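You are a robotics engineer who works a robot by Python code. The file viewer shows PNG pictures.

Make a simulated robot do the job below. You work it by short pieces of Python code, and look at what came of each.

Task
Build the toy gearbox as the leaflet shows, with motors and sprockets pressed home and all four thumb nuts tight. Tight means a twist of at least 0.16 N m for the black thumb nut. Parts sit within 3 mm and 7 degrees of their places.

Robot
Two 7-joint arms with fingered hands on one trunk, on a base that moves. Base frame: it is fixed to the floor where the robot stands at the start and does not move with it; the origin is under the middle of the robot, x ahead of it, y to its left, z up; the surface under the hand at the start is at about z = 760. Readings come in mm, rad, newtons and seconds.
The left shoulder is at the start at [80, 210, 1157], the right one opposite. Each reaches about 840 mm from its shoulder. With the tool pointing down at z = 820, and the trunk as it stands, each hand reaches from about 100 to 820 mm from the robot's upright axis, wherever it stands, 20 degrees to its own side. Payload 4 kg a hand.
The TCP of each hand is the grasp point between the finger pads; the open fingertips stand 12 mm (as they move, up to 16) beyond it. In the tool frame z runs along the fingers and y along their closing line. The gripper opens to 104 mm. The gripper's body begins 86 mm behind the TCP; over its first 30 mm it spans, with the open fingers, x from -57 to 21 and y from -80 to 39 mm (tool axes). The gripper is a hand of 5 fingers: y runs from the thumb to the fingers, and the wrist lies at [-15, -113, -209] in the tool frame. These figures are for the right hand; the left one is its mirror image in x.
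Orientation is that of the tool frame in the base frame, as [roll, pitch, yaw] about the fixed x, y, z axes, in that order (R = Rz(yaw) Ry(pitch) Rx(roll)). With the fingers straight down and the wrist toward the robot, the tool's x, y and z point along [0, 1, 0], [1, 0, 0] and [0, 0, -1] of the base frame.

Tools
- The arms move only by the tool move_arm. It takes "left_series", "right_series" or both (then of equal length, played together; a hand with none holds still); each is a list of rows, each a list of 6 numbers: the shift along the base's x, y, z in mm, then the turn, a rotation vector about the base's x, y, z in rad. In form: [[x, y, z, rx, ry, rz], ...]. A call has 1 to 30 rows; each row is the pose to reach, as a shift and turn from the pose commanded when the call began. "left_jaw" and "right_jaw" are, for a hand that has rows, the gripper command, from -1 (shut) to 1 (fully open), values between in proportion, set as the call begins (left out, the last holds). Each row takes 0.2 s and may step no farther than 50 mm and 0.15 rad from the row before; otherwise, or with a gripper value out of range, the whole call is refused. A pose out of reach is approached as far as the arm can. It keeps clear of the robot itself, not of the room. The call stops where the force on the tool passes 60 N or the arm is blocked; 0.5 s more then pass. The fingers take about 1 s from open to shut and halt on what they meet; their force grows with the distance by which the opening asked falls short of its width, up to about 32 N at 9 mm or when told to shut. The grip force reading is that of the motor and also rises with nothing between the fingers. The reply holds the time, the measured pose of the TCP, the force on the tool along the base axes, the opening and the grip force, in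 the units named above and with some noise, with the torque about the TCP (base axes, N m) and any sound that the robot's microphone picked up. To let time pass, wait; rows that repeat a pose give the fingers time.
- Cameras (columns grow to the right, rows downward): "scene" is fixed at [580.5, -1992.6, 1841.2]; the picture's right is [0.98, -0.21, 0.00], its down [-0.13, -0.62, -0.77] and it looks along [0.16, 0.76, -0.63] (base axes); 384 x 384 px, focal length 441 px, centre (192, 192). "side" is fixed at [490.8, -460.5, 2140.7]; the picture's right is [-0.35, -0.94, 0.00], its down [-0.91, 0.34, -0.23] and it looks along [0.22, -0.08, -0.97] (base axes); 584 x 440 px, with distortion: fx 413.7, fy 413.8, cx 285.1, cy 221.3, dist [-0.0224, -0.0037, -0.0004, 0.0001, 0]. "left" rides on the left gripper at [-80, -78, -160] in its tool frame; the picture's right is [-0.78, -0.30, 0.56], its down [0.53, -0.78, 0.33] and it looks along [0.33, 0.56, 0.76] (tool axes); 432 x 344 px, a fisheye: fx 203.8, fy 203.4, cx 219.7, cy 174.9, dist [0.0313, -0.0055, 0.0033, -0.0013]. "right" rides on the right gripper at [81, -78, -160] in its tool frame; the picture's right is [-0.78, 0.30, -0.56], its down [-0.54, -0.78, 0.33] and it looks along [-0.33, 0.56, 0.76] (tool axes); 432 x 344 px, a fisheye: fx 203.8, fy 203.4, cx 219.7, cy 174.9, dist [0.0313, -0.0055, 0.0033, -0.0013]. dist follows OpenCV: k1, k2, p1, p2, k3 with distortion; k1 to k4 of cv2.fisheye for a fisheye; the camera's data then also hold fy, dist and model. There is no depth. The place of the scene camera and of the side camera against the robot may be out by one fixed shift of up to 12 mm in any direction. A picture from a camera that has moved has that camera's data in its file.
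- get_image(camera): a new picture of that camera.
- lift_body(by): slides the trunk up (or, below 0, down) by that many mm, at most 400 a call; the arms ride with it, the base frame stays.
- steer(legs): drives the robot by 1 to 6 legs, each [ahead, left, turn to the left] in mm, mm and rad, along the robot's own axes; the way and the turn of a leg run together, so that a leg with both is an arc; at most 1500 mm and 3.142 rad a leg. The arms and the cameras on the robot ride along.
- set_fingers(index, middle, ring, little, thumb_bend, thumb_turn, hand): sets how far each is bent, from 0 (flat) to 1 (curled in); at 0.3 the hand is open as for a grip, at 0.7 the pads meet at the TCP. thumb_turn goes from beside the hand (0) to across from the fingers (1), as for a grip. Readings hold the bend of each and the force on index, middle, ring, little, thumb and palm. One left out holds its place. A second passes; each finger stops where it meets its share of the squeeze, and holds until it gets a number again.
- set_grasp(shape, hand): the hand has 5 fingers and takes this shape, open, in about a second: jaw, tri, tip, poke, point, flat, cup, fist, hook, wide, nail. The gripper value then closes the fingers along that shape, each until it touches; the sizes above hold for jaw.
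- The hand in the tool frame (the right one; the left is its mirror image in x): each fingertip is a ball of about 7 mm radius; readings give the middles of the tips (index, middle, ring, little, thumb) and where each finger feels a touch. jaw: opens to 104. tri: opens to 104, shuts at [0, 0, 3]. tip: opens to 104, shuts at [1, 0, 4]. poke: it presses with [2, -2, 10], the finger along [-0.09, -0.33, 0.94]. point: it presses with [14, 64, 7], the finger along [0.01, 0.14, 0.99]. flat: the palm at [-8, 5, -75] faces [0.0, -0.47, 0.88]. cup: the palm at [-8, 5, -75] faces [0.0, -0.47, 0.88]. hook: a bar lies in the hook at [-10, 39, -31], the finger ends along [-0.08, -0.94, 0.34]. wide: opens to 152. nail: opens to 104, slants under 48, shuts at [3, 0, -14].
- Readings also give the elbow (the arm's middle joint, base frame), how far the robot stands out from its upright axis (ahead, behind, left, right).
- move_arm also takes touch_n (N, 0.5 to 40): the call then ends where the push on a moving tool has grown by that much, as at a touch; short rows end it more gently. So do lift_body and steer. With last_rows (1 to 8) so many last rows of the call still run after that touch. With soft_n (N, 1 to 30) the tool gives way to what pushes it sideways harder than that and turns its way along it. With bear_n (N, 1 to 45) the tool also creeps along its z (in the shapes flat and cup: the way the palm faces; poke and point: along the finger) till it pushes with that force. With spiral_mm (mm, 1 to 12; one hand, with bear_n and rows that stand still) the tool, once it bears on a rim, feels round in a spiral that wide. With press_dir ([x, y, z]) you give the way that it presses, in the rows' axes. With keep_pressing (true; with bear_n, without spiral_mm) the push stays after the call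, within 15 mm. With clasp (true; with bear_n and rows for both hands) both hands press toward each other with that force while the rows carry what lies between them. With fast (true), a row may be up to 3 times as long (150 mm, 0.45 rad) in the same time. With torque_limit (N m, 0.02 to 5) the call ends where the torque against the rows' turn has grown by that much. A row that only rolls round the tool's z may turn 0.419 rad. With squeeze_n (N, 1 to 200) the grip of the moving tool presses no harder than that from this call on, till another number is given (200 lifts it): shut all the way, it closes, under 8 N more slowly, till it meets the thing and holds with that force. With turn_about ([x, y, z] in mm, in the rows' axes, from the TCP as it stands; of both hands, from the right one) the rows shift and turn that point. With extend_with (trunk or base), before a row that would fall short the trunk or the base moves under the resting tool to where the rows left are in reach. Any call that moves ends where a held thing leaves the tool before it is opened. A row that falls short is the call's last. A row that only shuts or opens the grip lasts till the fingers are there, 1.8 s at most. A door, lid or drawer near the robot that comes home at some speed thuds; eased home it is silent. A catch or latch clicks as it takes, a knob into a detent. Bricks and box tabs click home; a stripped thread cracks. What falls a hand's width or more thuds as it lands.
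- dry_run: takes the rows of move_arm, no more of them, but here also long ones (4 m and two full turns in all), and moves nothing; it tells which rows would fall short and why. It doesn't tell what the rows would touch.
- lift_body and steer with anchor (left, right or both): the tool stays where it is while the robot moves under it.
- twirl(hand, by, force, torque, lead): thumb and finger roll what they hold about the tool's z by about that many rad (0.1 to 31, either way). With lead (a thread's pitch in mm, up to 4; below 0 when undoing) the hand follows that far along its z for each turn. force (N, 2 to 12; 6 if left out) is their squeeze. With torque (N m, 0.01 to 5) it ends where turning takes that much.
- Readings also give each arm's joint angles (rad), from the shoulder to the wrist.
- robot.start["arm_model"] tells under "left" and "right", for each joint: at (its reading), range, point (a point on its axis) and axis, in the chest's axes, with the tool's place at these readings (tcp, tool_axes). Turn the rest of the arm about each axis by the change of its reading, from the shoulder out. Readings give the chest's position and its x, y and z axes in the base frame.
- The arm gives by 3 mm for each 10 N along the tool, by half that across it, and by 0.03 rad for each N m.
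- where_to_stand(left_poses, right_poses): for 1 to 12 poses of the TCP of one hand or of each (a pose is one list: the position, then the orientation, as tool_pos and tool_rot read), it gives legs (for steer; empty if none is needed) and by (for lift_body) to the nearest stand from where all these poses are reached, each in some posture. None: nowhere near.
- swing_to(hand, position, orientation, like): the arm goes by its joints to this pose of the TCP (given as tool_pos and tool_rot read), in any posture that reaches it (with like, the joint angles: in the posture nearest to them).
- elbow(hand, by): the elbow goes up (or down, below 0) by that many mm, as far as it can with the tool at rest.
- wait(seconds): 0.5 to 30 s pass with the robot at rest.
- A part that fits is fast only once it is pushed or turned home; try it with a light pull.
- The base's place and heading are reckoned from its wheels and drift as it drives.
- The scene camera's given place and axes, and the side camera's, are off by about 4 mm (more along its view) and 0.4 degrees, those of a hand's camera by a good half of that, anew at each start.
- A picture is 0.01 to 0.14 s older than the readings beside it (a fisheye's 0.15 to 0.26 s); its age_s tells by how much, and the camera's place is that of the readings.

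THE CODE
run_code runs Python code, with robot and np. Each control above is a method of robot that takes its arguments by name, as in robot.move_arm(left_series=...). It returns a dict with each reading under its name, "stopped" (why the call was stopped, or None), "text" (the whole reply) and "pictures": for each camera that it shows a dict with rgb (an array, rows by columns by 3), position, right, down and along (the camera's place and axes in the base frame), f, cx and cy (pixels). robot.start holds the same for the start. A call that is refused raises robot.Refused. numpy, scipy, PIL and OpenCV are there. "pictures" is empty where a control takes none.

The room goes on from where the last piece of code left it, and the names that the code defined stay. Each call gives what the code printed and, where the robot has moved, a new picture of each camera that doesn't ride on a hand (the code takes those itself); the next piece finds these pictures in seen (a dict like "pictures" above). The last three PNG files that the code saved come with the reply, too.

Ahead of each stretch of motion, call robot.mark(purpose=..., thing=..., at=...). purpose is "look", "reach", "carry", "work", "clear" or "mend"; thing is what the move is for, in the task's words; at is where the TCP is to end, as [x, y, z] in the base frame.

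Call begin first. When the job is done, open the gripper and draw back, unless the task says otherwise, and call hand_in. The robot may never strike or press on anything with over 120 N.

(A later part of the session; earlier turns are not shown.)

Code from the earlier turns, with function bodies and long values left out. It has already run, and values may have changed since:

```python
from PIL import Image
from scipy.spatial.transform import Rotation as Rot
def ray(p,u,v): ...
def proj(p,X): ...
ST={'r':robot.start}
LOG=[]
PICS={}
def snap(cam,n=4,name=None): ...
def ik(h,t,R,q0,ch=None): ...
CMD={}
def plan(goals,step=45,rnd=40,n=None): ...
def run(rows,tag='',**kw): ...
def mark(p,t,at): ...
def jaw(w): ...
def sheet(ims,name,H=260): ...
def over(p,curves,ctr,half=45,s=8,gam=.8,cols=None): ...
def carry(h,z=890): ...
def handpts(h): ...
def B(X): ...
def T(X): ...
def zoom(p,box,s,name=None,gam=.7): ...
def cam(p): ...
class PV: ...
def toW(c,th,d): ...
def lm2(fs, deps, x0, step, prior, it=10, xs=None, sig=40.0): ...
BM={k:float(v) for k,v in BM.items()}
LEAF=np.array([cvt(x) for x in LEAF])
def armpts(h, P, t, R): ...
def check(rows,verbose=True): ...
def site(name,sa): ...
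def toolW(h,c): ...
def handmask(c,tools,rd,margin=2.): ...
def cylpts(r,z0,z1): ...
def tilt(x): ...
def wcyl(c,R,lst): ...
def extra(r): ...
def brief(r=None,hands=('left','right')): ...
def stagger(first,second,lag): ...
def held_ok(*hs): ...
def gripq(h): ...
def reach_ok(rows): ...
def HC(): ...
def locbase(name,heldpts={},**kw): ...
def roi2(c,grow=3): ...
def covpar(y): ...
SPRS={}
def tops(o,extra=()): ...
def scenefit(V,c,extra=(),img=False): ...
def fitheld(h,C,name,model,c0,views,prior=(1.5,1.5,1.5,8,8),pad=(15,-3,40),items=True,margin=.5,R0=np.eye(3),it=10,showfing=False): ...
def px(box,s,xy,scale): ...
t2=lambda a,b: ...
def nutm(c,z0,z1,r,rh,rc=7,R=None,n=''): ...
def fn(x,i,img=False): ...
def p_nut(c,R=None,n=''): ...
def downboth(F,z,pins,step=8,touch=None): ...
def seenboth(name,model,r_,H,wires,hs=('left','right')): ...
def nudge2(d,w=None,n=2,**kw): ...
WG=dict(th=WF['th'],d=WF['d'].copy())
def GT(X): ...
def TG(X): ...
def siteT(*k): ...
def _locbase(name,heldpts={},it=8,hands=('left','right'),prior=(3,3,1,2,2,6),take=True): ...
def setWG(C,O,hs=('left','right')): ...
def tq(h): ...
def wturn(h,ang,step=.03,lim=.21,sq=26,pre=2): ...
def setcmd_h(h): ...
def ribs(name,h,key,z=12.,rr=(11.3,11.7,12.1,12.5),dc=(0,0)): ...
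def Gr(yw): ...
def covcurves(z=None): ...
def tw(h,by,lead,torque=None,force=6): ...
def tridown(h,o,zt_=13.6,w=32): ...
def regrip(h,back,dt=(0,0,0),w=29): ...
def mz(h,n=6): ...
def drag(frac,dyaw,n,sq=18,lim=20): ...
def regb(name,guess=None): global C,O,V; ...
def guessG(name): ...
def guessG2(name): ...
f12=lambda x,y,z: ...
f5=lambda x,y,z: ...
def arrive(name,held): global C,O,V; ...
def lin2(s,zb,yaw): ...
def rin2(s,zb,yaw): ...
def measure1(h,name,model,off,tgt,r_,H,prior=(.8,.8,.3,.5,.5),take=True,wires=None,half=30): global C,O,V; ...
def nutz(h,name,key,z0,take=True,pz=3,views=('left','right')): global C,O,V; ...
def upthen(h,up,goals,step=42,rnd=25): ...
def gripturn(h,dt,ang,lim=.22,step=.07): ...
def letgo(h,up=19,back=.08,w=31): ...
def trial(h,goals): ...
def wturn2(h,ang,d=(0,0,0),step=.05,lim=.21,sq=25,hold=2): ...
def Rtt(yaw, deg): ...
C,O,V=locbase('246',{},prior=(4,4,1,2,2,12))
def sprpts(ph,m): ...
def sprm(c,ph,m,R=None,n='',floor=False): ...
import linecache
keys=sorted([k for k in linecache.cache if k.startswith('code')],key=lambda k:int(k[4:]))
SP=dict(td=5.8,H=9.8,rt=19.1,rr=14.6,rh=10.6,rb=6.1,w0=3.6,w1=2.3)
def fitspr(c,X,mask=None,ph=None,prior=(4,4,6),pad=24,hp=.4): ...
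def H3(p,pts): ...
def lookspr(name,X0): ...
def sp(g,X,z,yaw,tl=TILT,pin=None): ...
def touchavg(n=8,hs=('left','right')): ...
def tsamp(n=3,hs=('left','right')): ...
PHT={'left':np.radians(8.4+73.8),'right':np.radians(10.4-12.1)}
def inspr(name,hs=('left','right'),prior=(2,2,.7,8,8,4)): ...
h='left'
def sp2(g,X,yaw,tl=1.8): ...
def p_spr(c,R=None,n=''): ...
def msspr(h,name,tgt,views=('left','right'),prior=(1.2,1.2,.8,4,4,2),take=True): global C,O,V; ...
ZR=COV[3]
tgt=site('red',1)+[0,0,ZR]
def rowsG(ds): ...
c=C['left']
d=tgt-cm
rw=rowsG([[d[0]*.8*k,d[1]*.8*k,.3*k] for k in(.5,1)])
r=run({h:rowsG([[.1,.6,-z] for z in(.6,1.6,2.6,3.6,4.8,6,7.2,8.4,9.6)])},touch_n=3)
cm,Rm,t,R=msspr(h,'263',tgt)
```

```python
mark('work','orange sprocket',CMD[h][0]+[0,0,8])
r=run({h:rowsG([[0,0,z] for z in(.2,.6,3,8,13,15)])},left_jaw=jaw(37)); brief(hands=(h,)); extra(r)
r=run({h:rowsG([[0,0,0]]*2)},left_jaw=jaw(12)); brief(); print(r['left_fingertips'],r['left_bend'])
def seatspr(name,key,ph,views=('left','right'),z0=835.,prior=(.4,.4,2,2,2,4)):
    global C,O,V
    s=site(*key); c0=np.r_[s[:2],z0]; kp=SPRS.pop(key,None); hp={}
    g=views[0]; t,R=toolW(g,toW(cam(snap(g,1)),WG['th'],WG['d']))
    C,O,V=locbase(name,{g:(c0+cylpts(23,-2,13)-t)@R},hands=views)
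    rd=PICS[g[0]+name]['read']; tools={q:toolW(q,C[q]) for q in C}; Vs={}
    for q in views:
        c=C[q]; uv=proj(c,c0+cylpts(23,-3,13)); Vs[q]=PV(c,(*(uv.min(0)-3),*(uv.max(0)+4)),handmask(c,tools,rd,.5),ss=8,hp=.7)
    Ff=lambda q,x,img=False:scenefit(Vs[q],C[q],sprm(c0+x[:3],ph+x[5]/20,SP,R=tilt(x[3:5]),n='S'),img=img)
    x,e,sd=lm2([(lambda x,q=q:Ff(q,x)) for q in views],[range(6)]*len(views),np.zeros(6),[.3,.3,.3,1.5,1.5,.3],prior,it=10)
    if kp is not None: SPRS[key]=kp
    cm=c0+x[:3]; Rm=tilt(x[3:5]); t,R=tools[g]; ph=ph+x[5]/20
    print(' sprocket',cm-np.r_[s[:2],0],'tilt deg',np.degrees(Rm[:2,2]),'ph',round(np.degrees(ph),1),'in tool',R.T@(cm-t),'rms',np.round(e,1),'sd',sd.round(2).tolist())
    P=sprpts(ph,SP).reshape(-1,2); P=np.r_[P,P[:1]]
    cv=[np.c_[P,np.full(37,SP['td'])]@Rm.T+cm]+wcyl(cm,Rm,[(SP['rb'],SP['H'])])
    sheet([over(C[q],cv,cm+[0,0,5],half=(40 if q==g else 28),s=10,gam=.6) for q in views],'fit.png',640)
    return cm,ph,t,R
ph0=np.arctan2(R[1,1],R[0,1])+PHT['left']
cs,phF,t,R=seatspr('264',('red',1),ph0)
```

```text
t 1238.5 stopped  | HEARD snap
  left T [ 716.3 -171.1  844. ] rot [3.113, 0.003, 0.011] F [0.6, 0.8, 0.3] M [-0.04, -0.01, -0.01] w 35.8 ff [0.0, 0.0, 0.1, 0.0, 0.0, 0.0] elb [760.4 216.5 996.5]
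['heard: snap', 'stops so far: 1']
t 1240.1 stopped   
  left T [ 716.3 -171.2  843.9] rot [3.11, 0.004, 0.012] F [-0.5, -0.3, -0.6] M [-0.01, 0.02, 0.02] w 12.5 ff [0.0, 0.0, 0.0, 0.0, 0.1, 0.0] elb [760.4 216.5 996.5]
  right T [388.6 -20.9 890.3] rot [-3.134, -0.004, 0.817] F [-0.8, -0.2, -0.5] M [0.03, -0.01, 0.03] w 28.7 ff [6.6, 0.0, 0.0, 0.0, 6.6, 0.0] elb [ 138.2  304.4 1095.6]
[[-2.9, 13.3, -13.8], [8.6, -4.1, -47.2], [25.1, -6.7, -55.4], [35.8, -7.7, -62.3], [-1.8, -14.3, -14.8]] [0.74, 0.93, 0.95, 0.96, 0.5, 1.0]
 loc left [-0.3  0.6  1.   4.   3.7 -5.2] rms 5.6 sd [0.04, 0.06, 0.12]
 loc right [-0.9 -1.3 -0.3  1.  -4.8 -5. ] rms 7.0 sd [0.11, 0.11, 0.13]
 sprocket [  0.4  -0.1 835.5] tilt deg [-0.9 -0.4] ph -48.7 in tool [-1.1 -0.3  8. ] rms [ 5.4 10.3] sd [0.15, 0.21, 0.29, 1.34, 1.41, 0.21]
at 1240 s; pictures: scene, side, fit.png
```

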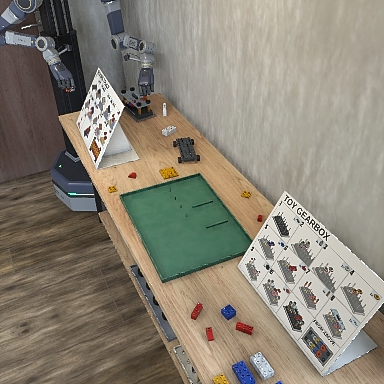

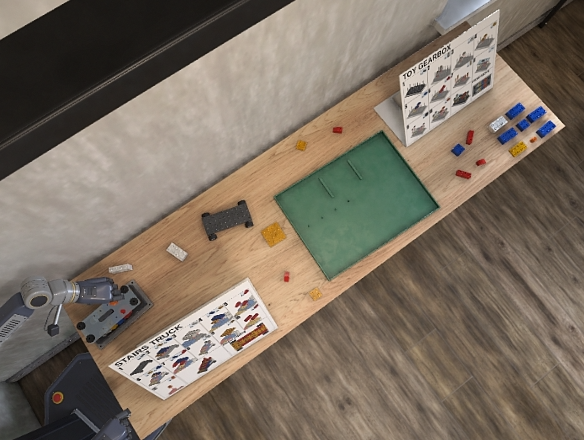

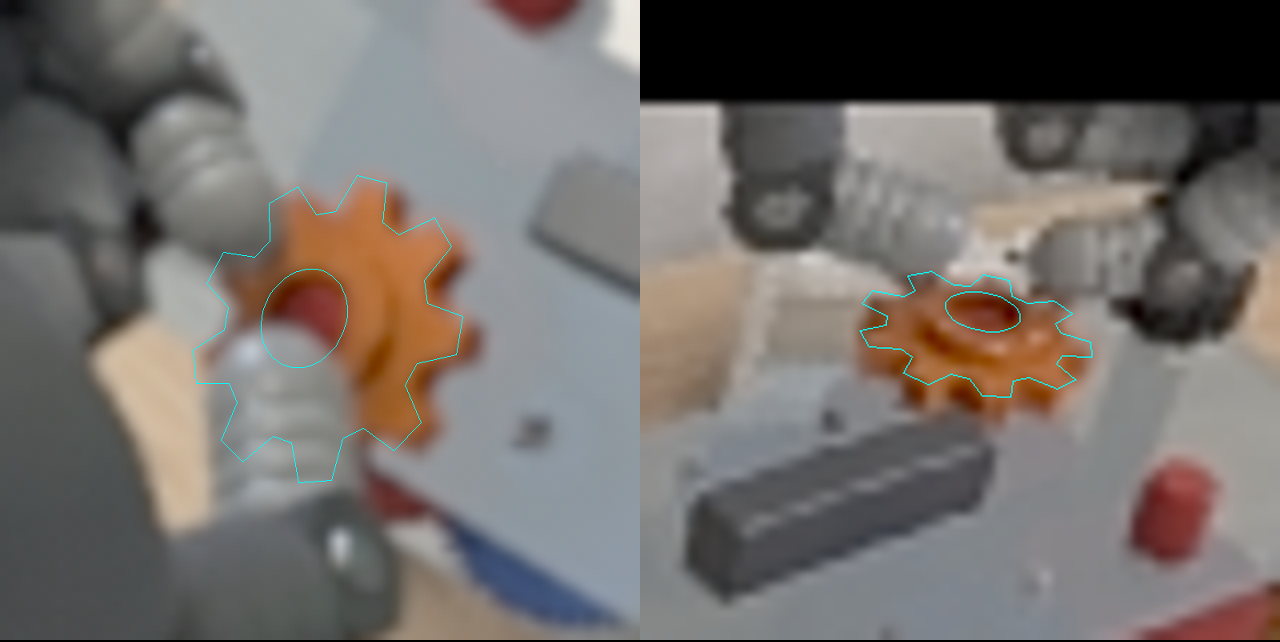

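```python
for i,(tag,r_) in enumerate(LOG):
    if r_.get('heard'): print(i,r_['time'],r_['heard'],tag,'L z',r_['left_tool_pos'][2],r_['left_force'][2],r_['left_gripper_width'],'R z',r_['right_tool_pos'][2],r_['right_force'][2],r_['right_gripper_width'])
i0=[i for i,(tag,r_) in enumerate(LOG) if r_.get('heard')][:2]
for j in sorted(set(k for i in i0 for k in range(i-5,i+3))):
    r_=LOG[j][1]; print(j,r_['time'],r_.get('heard'),(r_['stopped'] or '')[:30],'L z',r_['left_tool_pos'][2],r_['left_force'][2],r_['left_gripper_width'],'R z',r_['right_tool_pos'][2],r_['right_force'][2],r_['right_gripper_width'])
```

```text
16 49.5 snap  L z 890.9 0.2 16.8 R z 818.0 0.5 0.1
23 83.1 snap  L z 817.7 13.0 0.0 R z 879.0 0.1 0.1
40 133.5 thud, thud  L z 889.7 0.3 9.6 R z 888.9 -0.7 21.2
87 243.5 thud  L z 890.1 -0.8 0.0 R z 891.4 -0.2 17.5
233 776.7 thud twirl L z 843.6 2.6 68.3 R z 890.4 0.2 0.0
356 1238.5 snap  L z 844.0 0.3 35.8 R z 890.3 0.7 28.7
11 36.5 None  L z 891.7 -0.1 16.7 R z 890.0 -1.0 16.0
12 39.6 None  L z 890.9 -0.2 16.7 R z 878.7 0.2 16.0
13 41.3 None  L z 890.9 -0.1 16.7 R z 818.2 -0.2 16.0
14 43.2 None  L z 891.1 -0.6 16.7 R z 808.2 1.6 16.0
15 45.7 None  L z 891.0 -0.8 16.8 R z 834.3 -0.3 31.4
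16 49.5 snap stopped in row 10 (right hand) L z 890.9 0.2 16.8 R z 818.0 0.5 0.1
17 51.4 None  L z 891.3 -0.2 16.8 R z 818.7 20.8 0.1
18 55.7 None  L z 878.4 0.4 16.8 R z 879.0 -0.5 0.1
19 57.5 None  L z 817.0 -0.6 16.8 R z 879.1 0.7 0.1
20 58.9 None stopped in row 4 (left hand):  L z 816.8 -0.9 17.0 R z 879.1 -0.2 0.1
21 76.9 None  L z 807.7 4.3 16.9 R z 879.1 0.0 0.1
22 79.8 None  L z 832.7 0.2 32.1 R z 879.1 -0.4 0.1
23 83.1 snap  L z 817.7 13.0 0.0 R z 879.0 0.1 0.1
24 86.8 None  L z 891.9 -0.9 27.5 R z 890.4 -0.2 25.7
25 95.6 None  L z 892.1 -0.1 27.5 R z 890.9 -1.0 25.7
at 1240 s; pictures: none, as the robot has not moved
```

```python
dx=CMD[h][1]@np.array([1.0,0,0]); dx[2]=0
z0=T(ST['r']['left_tool_pos'])[2]
r=run({h:[np.r_[dx+[0,0,-z],0,0,0] for z in(2,4,5.5,7,8.5,10,11.5,13)]},touch_n=14,squeeze_n=200); brief(hands=(h,)); extra(r); gripq(h)
cs2,phF,t,R=seatspr('265',('red',1),phF)
```

```text
t 1242.0 stopped   
  left T [ 718.9 -172.4  837.6] rot [3.103, 0.001, 0.011] F [0.6, 0.8, 12.9] M [0.03, 0.03, 0.02] w 12.7 ff [5.5, 0.0, 0.0, 0.0, 6.5, 0.0] elb [758.1 217.7 995.9]
['stops so far: 1']
  left w 12.7 F 5.5 6.5 tips [ -2.9  13.3 -13.8] [ -1.6 -14.3 -15.8] mid [ -2.2  -0.5 -14.8] touch [-6.4, 8.1, -8.4] [1.2, -9.6, -8.2]
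 loc left [-0.8  0.1  0.4  8.2  2.8 -3.4] rms 5.5 sd [0.05, 0.06, 0.12]
 loc right [-1.2 -0.8 -1.1 -0.7 -1.9 -2.6] rms 7.0 sd [0.13, 0.12, 0.14]
 sprocket [  0.5  -0.4 835.9] tilt deg [-1.  -1.4] ph -49.2 in tool [-2.4 -0.9  1.3] rms [5.4 9.3] sd [0.16, 0.21, 0.29, 1.31, 1.47, 0.21]
at 1242 s; pictures: scene, side, fit.png
```

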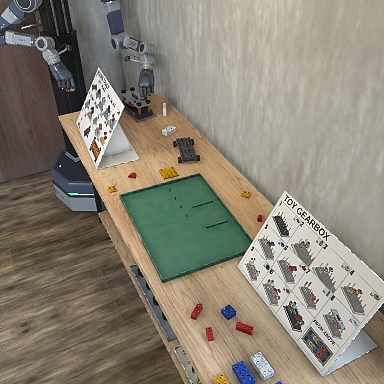

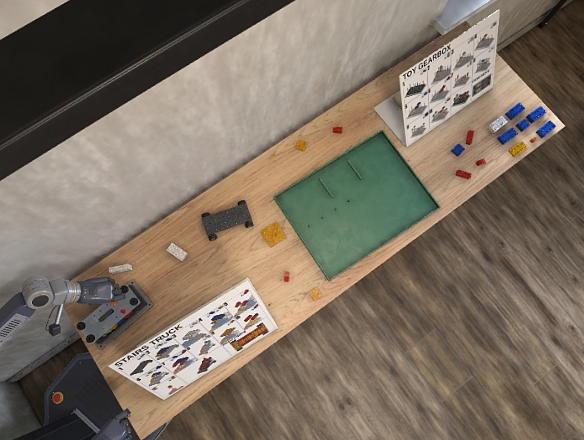

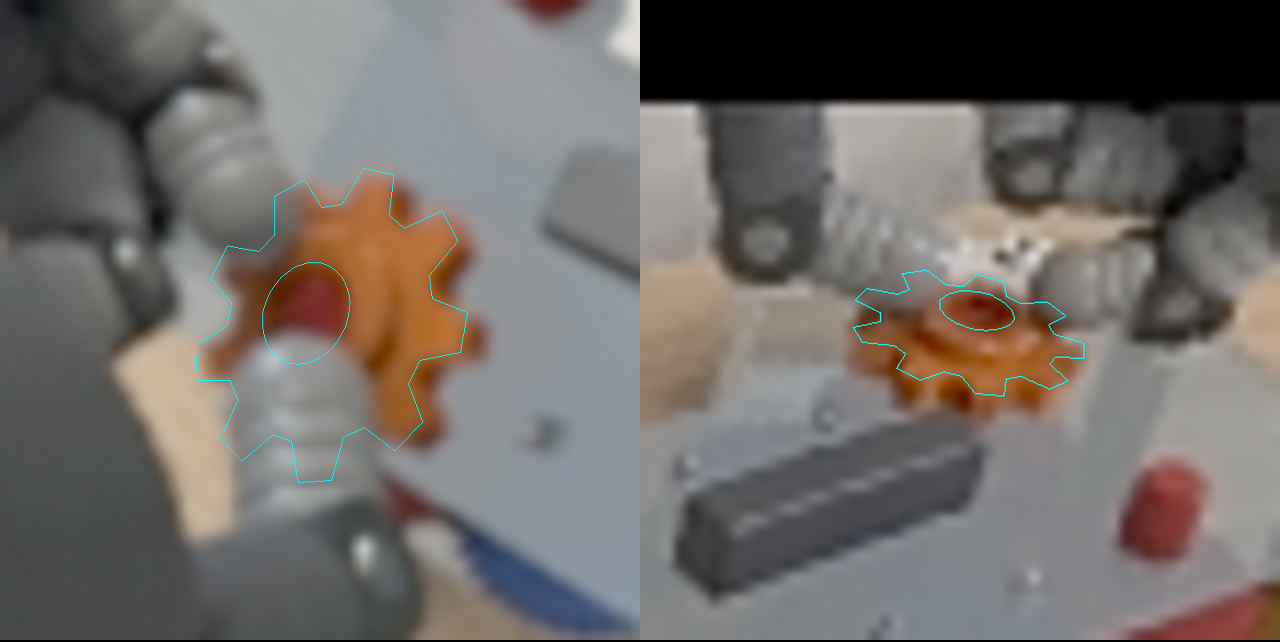

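```python
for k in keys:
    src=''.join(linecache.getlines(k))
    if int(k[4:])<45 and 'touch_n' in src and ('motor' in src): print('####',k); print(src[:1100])
print(LOG[16][1]['text'][:900])
for k in('leafA','leafB'):
    p=PICS[k]; print(k,type(p), p['rgb'].shape if isinstance(p,dict) else np.shape(p))
import glob; print(sorted(glob.glob('*.png')))
```

```text
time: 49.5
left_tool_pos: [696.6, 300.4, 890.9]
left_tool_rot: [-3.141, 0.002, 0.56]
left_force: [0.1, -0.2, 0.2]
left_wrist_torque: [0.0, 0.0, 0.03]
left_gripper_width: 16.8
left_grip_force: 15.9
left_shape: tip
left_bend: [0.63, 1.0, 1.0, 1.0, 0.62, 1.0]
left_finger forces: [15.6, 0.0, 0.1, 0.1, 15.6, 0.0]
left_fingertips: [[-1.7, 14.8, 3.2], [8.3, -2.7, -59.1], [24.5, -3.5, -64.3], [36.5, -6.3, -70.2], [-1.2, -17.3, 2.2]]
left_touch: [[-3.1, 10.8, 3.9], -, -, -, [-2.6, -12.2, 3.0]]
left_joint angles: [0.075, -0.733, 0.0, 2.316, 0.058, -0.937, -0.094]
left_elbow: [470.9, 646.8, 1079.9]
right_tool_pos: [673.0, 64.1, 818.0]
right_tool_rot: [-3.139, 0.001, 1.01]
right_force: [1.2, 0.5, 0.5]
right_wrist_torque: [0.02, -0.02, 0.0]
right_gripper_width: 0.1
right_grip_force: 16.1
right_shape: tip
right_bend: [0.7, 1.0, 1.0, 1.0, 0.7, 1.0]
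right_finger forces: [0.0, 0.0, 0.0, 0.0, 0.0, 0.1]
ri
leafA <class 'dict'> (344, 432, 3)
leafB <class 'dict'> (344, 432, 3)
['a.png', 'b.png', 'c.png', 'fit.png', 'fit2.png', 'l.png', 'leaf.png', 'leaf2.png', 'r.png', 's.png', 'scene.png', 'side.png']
at 1242 s; pictures: none, as the robot has not moved
```

View leaf.png

```text
The path leaf.png is not an absolute path, it should start with `/`. Maybe you meant /leaf.png?
```

```python
keys=sorted([k for k in linecache.cache if k.startswith('code')],key=lambda k:int(k[4:]))
import os; print(os.getcwd())
im=Image.open('leaf.png'); print(im.size); im.save('a.png'); Image.open('leaf2.png').save('b.png')
```

```text
/workdir/runs/start0
(1530, 855)
at 1242 s; pictures: a.png, b.png
```

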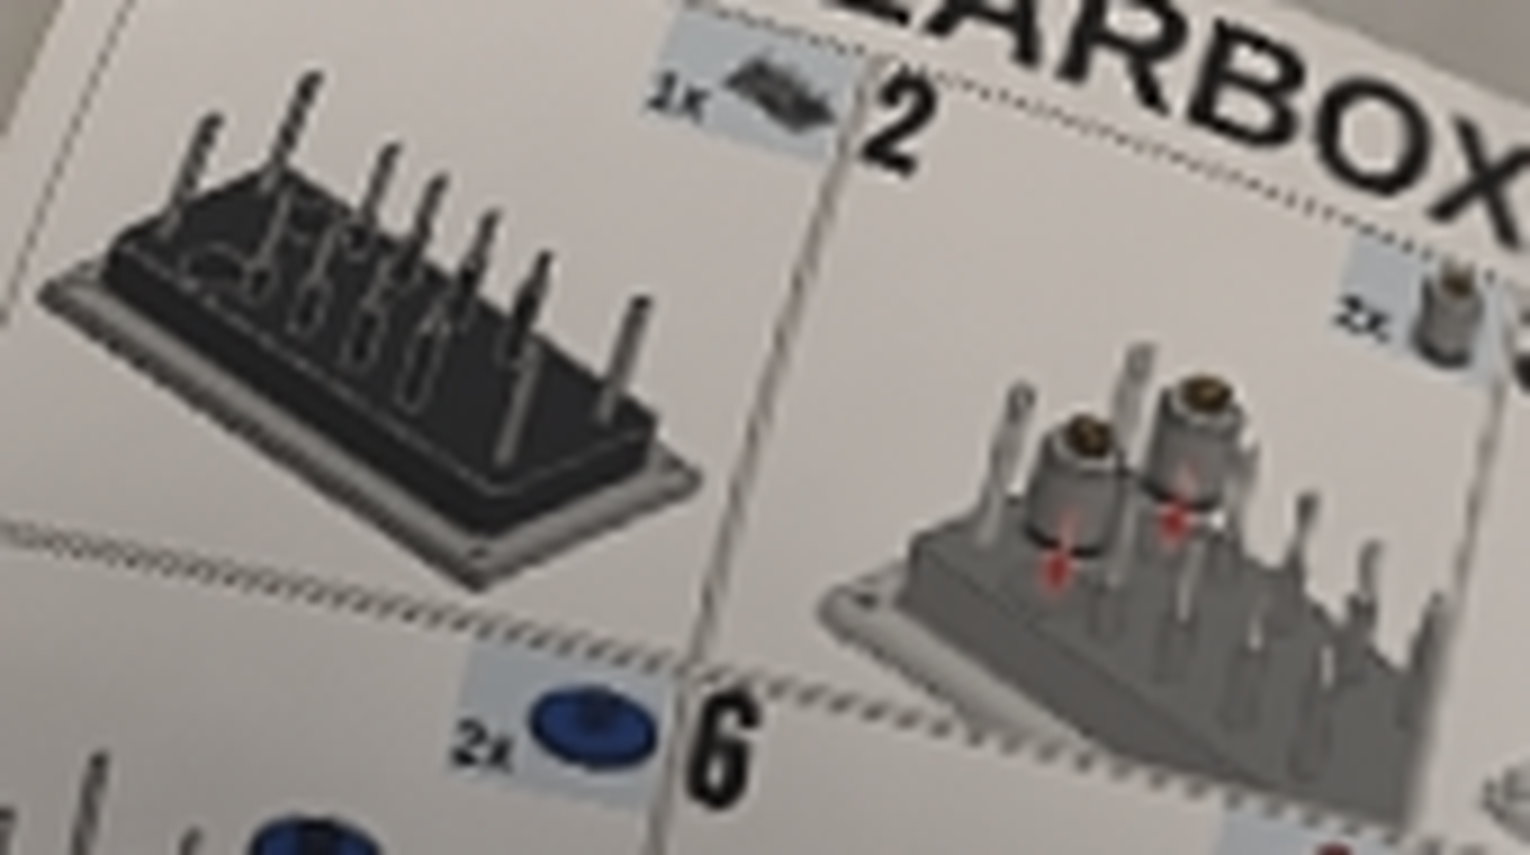

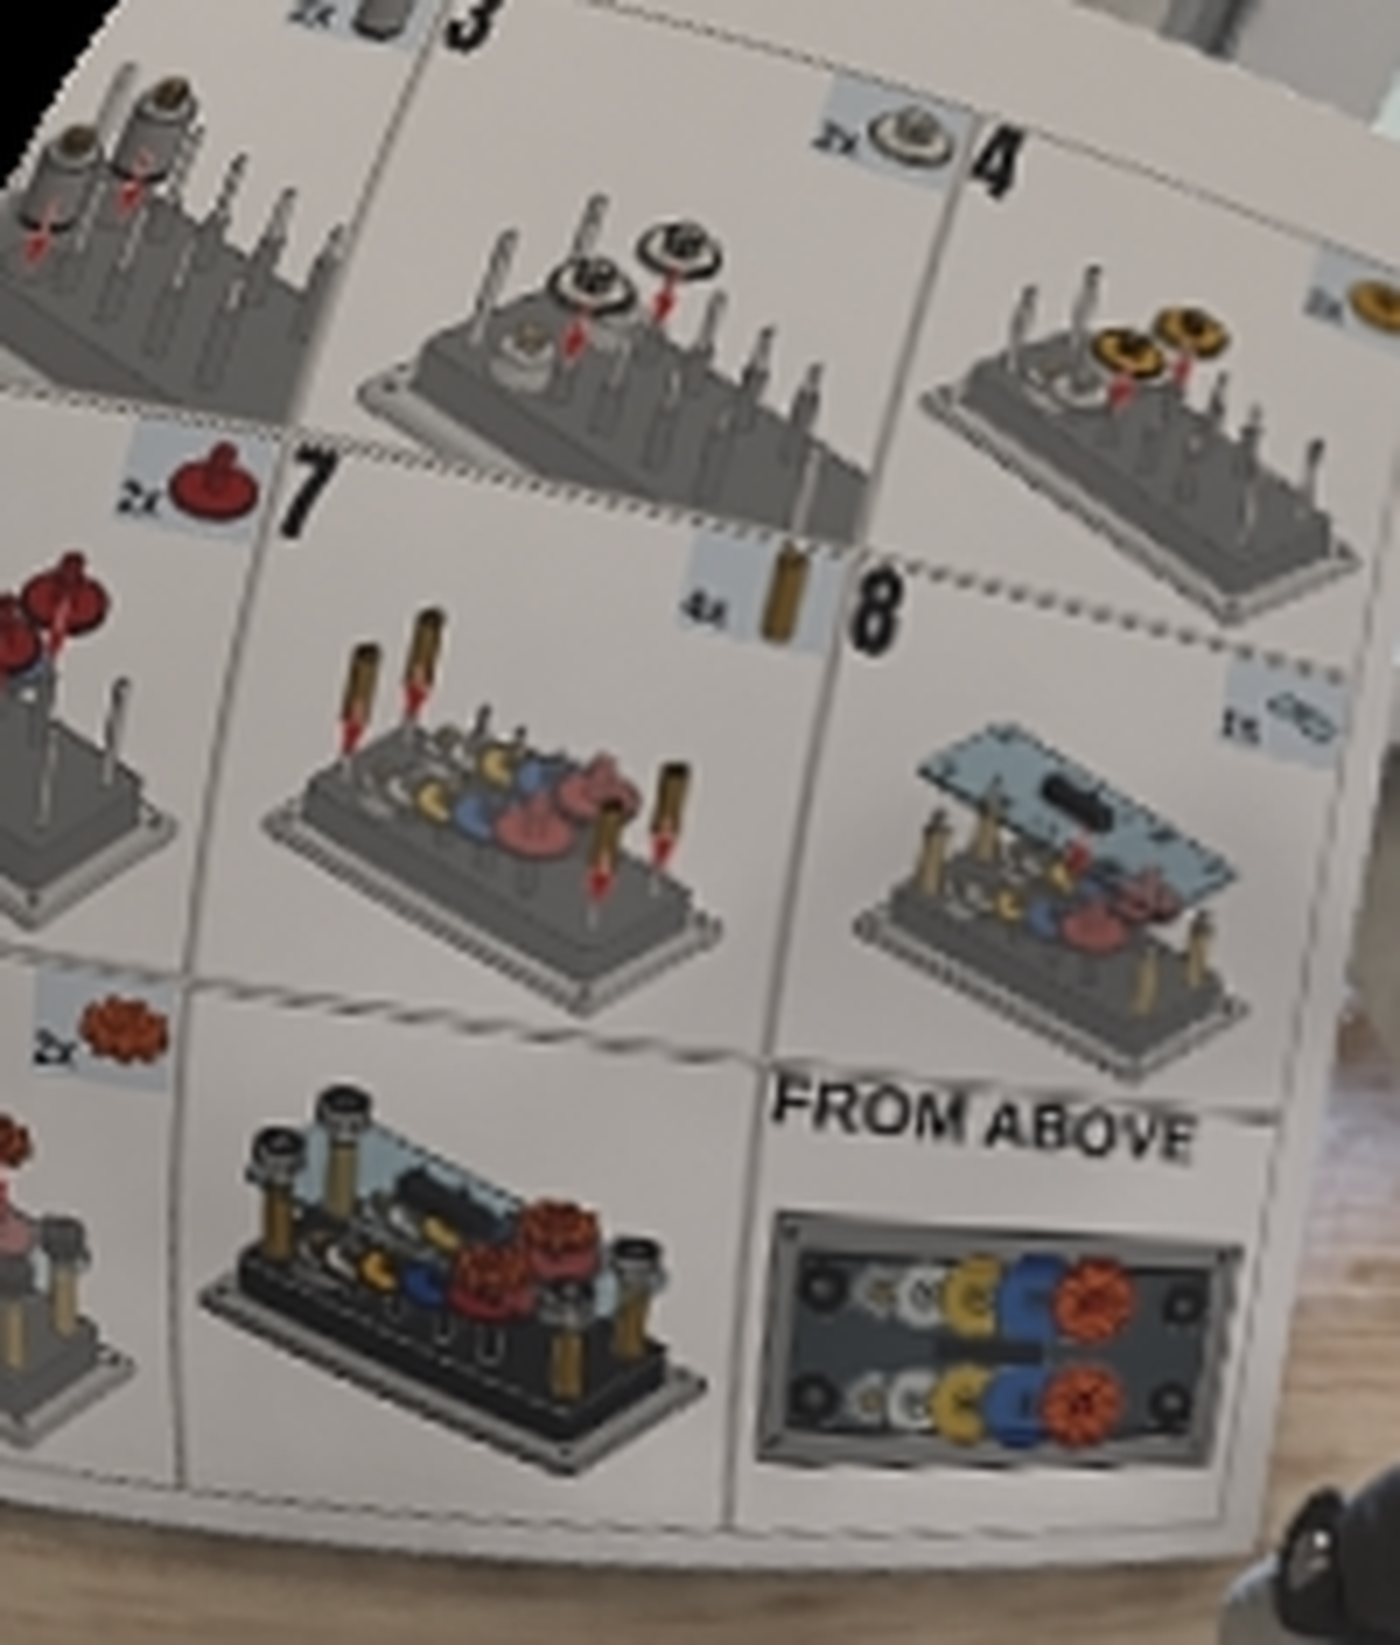

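```python
r=run({h:[[0,0,-z,0,0,0] for z in(1.4,2.8,4.)]},touch_n=9); brief(hands=(h,)); extra(r); gripq(h)
cs3,phF,t,R=seatspr('266',('red',1),phF)
```

```text
t 1243.1 stopped   
  left T [ 719.  -172.6  837.8] rot [3.098, 0.0, 0.011] F [-0.6, 2.2, 19.7] M [0.01, 0.05, 0.02] w 12.4 ff [8.4, 0.0, 0.1, 0.0, 11.3, 0.0] elb [758.1 217.7 995.9]
['stops so far: 1']
  left w 12.4 F 8.4 11.3 tips [ -2.9  13.3 -13.8] [ -1.6 -14.3 -15.8] mid [ -2.2  -0.5 -14.8] touch [-6.8, 7.8, -7.5] [-1.0, -10.8, -8.1]
 loc left [-1.4 -0.2  0.4  7.6  3.7 -3.8] rms 5.5 sd [0.05, 0.06, 0.12]
 loc right [-0.5 -1.1 -1.6  1.4 -2.9 -3.2] rms 6.9 sd [0.12, 0.11, 0.13]
 sprocket [  0.3  -0.6 835.8] tilt deg [-0.9 -2.2] ph -48.8 in tool [-2.6 -1.5  1.5] rms [5.4 9.4] sd [0.15, 0.22, 0.3, 1.33, 1.41, 0.21]
at 1243 s; pictures: scene, side, fit.png
```

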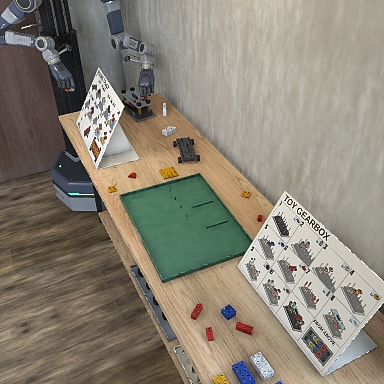

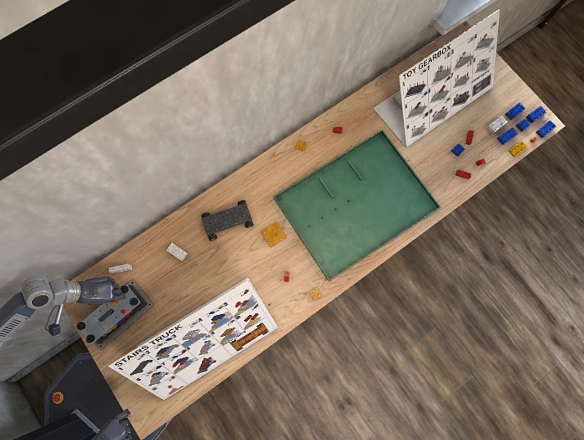

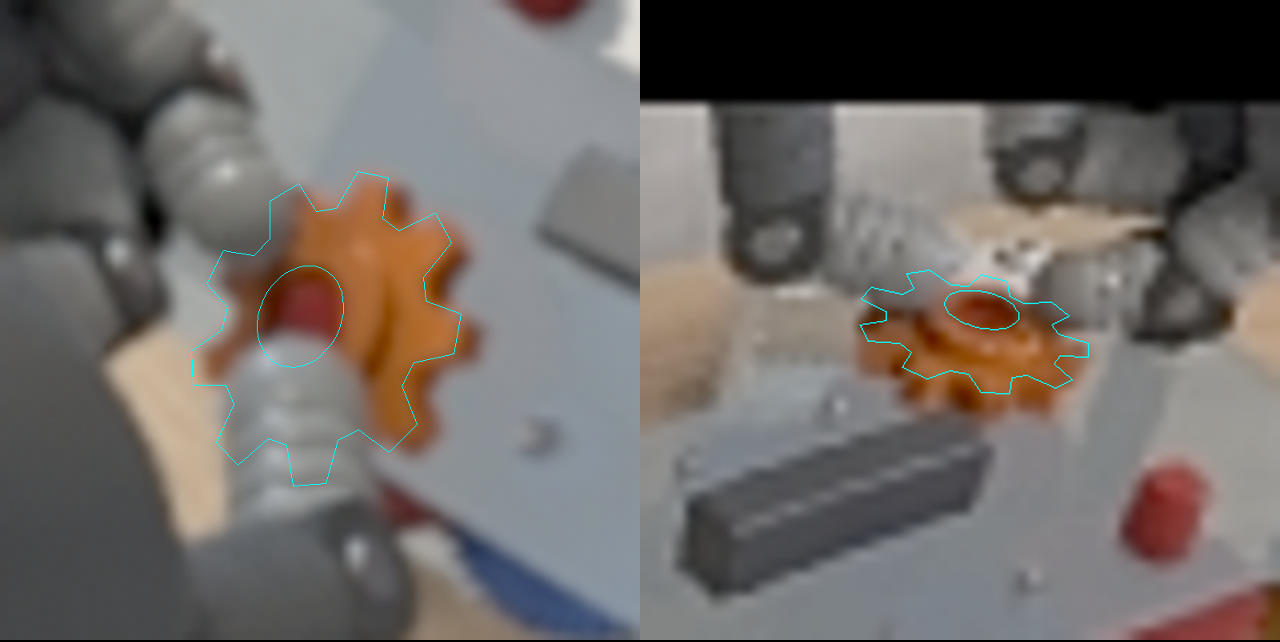

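```python
SPRS[('red',1)]=835.5-BM['zt']
s=siteT('red',-1); h='right'
ra={'left':upthen('left',34,[(B([752,-20,888]),Rtt(-92,0)),carry('left')],step=45,rnd=25)}
gin=[(B([545,-12,890]),Rtt(-62,1)),(B([640,-85,884]),Rtt(-54,1.5)),sp2(h,[s[0]-2,s[1]+14,868],-51),sp2(h,[s[0],s[1],848.5],-51)]
rb=plan({h:gin},42,25)
for lg in range(2,14):
    rows=stagger(ra,rb,lg); dm=check(rows,False); print(lg,len(rows['left']),round(dm))
    if dm>25: break
check(rows); print(reach_ok(rows))
```

```text
2 14 9
3 15 20
4 16 33
left leaf/wall/table [150.4  37.4 170.8] ik 0.0 elbow [ 625.6  466.3 1070.8]
right leaf/wall/table [ 16.9 170.8 170.7] ik 0.0 elbow [384.5 133.5 994.4]
arm-arm 33
True
at 1243 s; pictures: scene, side
```

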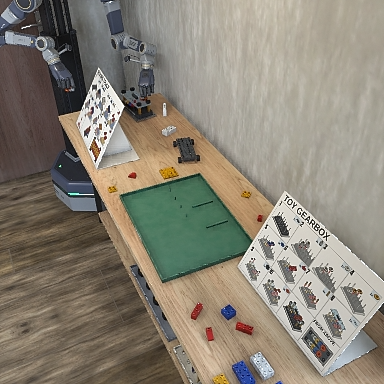

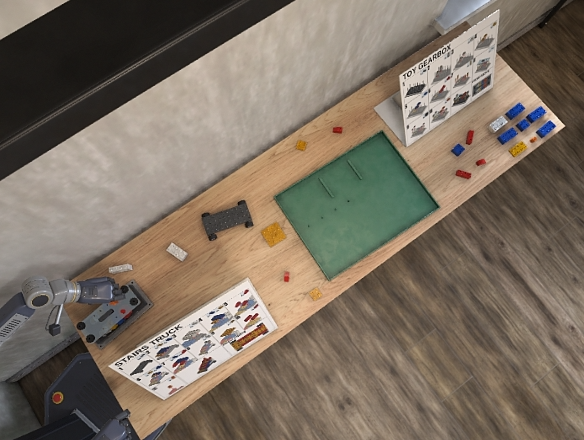

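```python
def nearest(h,goals):
    q=np.array(ST['r'][h+'_joint angles']); rw=plan({h:goals},42,25)[h]
    for row in rw:
        t=CMD[h][0]+row[:3]; R=Rot.from_rotvec(row[3:]).as_matrix()@CMD[h][1]; q,e,P=ik(h,t,R,q)
    X=armpts(h,P,t,R); X[:,:3]=T(X[:,:3]); D=np.linalg.norm(X[:,None,:3]-LEAF[None],axis=2); dd=D.min(1)-X[:,3]
    for i in np.argsort(dd)[:3]: print('   pt',i,X[i].round(),'leaf',LEAF[D[i].argmin()].round(),'gap',dd[i].round(1))
    print('   elbow',T(P[3]),'wrist',T(P[5]))
for yw in(-51,-54):
    print(yw); nearest('right',gin[:2]+[sp2(h,[s[0]-2,s[1]+14,868],yw),sp2(h,[s[0],s[1],834],yw)])
# closest approaches of the right arm in earlier, uneventful work
print(len(handpts('right')))
```

```text
-51
   pt 27 [ 577.  -92. 1033.   48.] leaf [ 529. -127. 1021.] gap 12.4
   pt 15 [ 577.  -92. 1033.   44.] leaf [ 529. -127. 1021.] gap 16.5
   pt 14 [ 555.  -67. 1029.   45.] leaf [ 529. -127. 1021.] gap 21.2
   elbow [382.6 134.7 993.8] wrist [ 576.5  -91.7 1033. ]
-54
   pt 27 [ 581.  -88. 1033.   48.] leaf [ 529. -127. 1021.] gap 18.6
   pt 15 [ 581.  -87. 1033.   44.] leaf [ 529. -127. 1021.] gap 22.7
   pt 14 [ 559.  -62. 1029.   45.] leaf [ 529. -127. 1021.] gap 26.6
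   elbow [383.  135.7 993.8] wrist [ 581.   -87.2 1033. ]
13
at 1243 s; pictures: none, as the robot has not moved
```

```python
gin=gin[:2]+[sp2(h,[s[0]-2,s[1]+14,868],-52),sp2(h,[s[0],s[1],848.5],-52)]
rb=plan({h:gin},42,25); rows=stagger(ra,rb,5); check(rows); assert reach_ok(rows)
mark('carry','orange sprocket',gin[-1][0]-[0,0,13])
r=run(rows,left_jaw=jaw(40)); brief(); extra(r); held_ok('right'); gripq(h)
tgt=site('red',-1)+[0,0,ZR]
cm,Rm,t,R=msspr(h,'267',tgt,views=('right','left'))
print('near nut',R.T@(site('stud1',-1)+[0,0,57.6]-t),'far nut',R.T@(site('stud1',1)+[0,0,57.6]-t))
sheet([zoom(PICS['r267'],(100,100,310,290),4),zoom(PICS['l267'],(180,20,400,200),4)],'a.png',620)
```

```text
left leaf/wall/table [150.4  37.4 170.8] ik 0.0 elbow [ 625.6  466.3 1070.8]
right leaf/wall/table [ 18.8 171.5 170.7] ik 0.0 elbow [384.7 133.9 994.3]
arm-arm 44
t 1247.5 stopped   
  left T [779.5  85.7 890.2] rot [-3.14, 0.001, 0.82] F [-0.2, -0.5, -0.1] M [0.0, 0.0, 0.03] w 41.6 ff [0.0, 0.0, 0.1, 0.0, 0.1, 0.0] elb [ 623.8  465.1 1074.8]
  right T [ 665.2 -174.3  840.1] rot [3.109, -0.001, 1.216] F [-0.3, 0.3, 0.8] M [-0.02, 0.06, -0.02] w 28.7 ff [7.1, 0.0, 0.0, 0.1, 7.0, 0.0] elb [380.  132.4 992.9]
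['stops so far: 1']
 held [('right', 28.7, 7.1, 7.0)]
  right w 28.7 F 7.1 7.0 tips [  3.7  20.4 -13.7] [  3.2 -22.6 -15.1] mid [  3.5  -1.1 -14.4] touch [2.5, 16.7, -14.0] [3.8, -18.1, -14.1]
 loc right [-0.4 -1.  -0.6  7.7  9.3 -4.2] rms 4.9 sd [0.04, 0.05, 0.1]
 loc left [-0.1 -0.4  0.9  2.1 -0.  -0.4] rms 5.5 sd [0.09, 0.22, 0.23]
 off target [2.  0.1 3.5] axis tilt deg [0.3 0.1] in tool [ 2.3  0.4 -7. ] rms [5.8 6.5] sd [0.14, 0.33, 0.38, 1.32, 1.52, 0.18]
near nut [-23.6  37.2  -5.7] far nut [18.5 64.  -5.3]
at 1248 s; pictures: scene, side, fit.png, a.png
```

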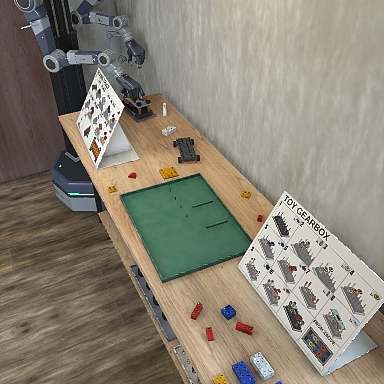

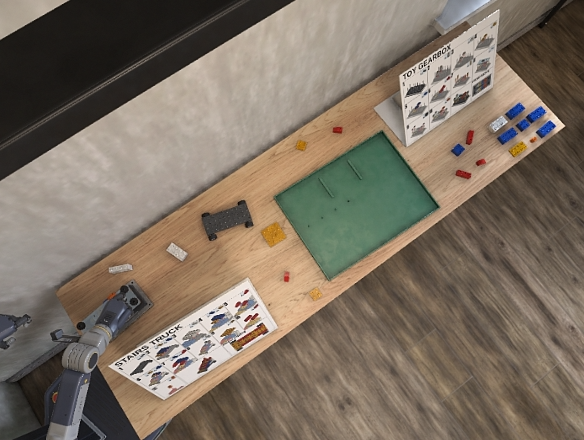

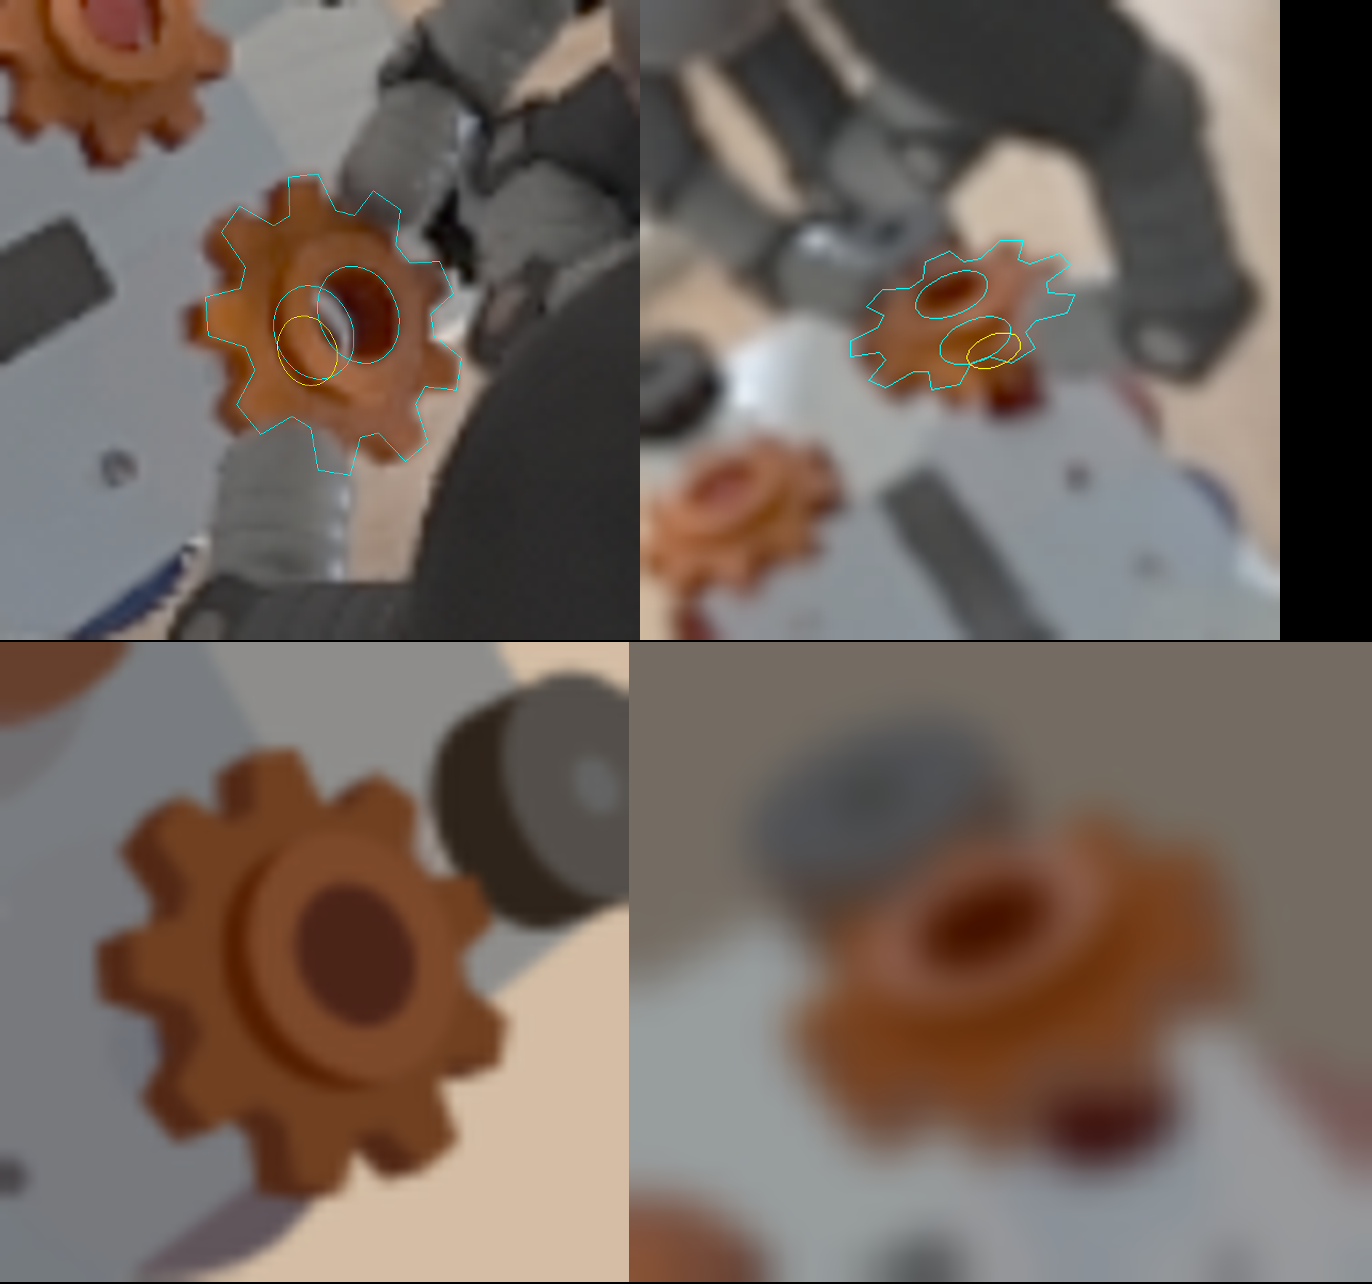

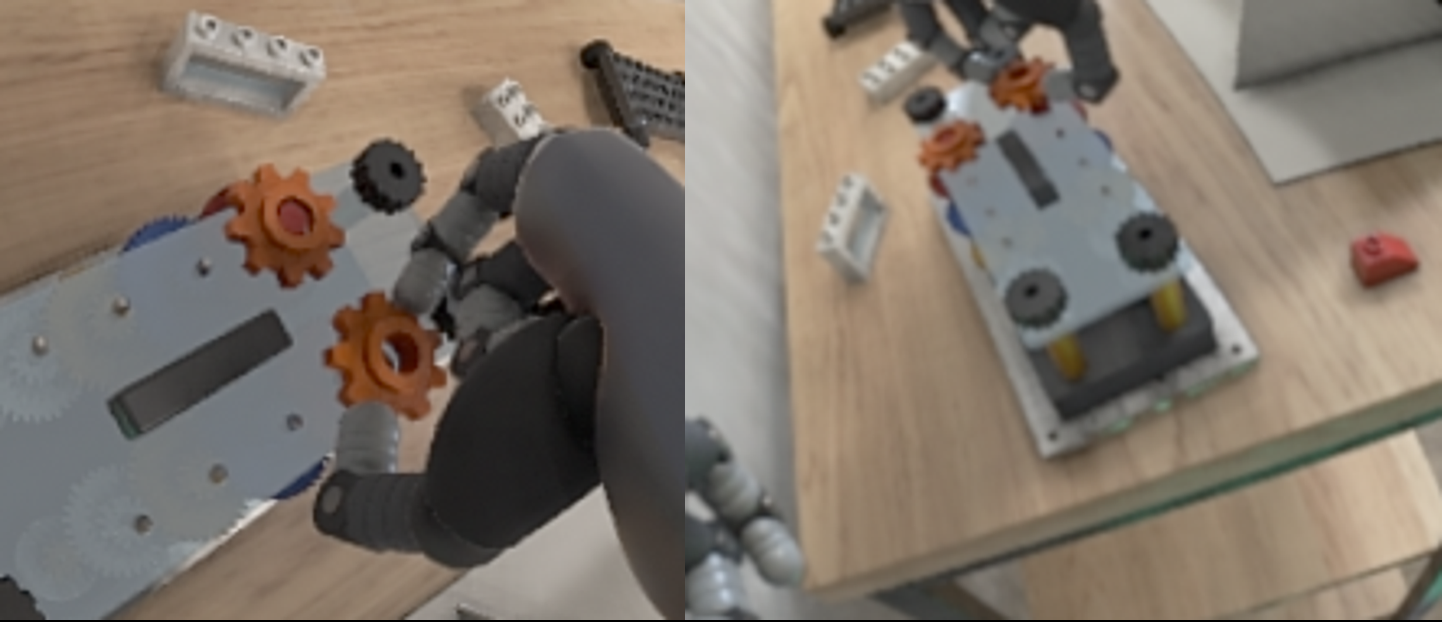

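```python
d=tgt-cm
r=run({h:rowsG([[d[0]*.8*k,d[1]*.8*k,-1.3*k] for k in(.6,1)])}); brief(hands=(h,))
cm,Rm,t,R=msspr(h,'268',tgt,views=('right','left'))
print('near nut',R.T@(site('stud1',-1)+[0,0,57.6]-t))
```

```text
t 1248.3 stopped   
  right T [ 663.3 -175.3  840.2] rot [3.109, 0.001, 1.218] F [-0.2, 0.9, 0.4] M [0.01, 0.02, 0.0] w 28.7 ff [6.9, 0.1, 0.0, 0.0, 6.9, 0.0] elb [380.  132.4 992.9]
 loc right [-0.  -0.3 -0.4  7.3  7.6 -5.7] rms 4.8 sd [0.05, 0.05, 0.1]
 loc left [-0.5 -0.7  0.7  1.3  1.6 -0.5] rms 5.3 sd [0.08, 0.25, 0.27]
 off target [-0.4  0.5  3.3] axis tilt deg [ 1.3 -0.3] in tool [ 2.3  0.3 -7.1] rms [6.  6.6] sd [0.13, 0.31, 0.37, 1.19, 1.41, 0.19]
near nut [-21.8  38.8  -5.9]
at 1248 s; pictures: scene, side, fit.png
```

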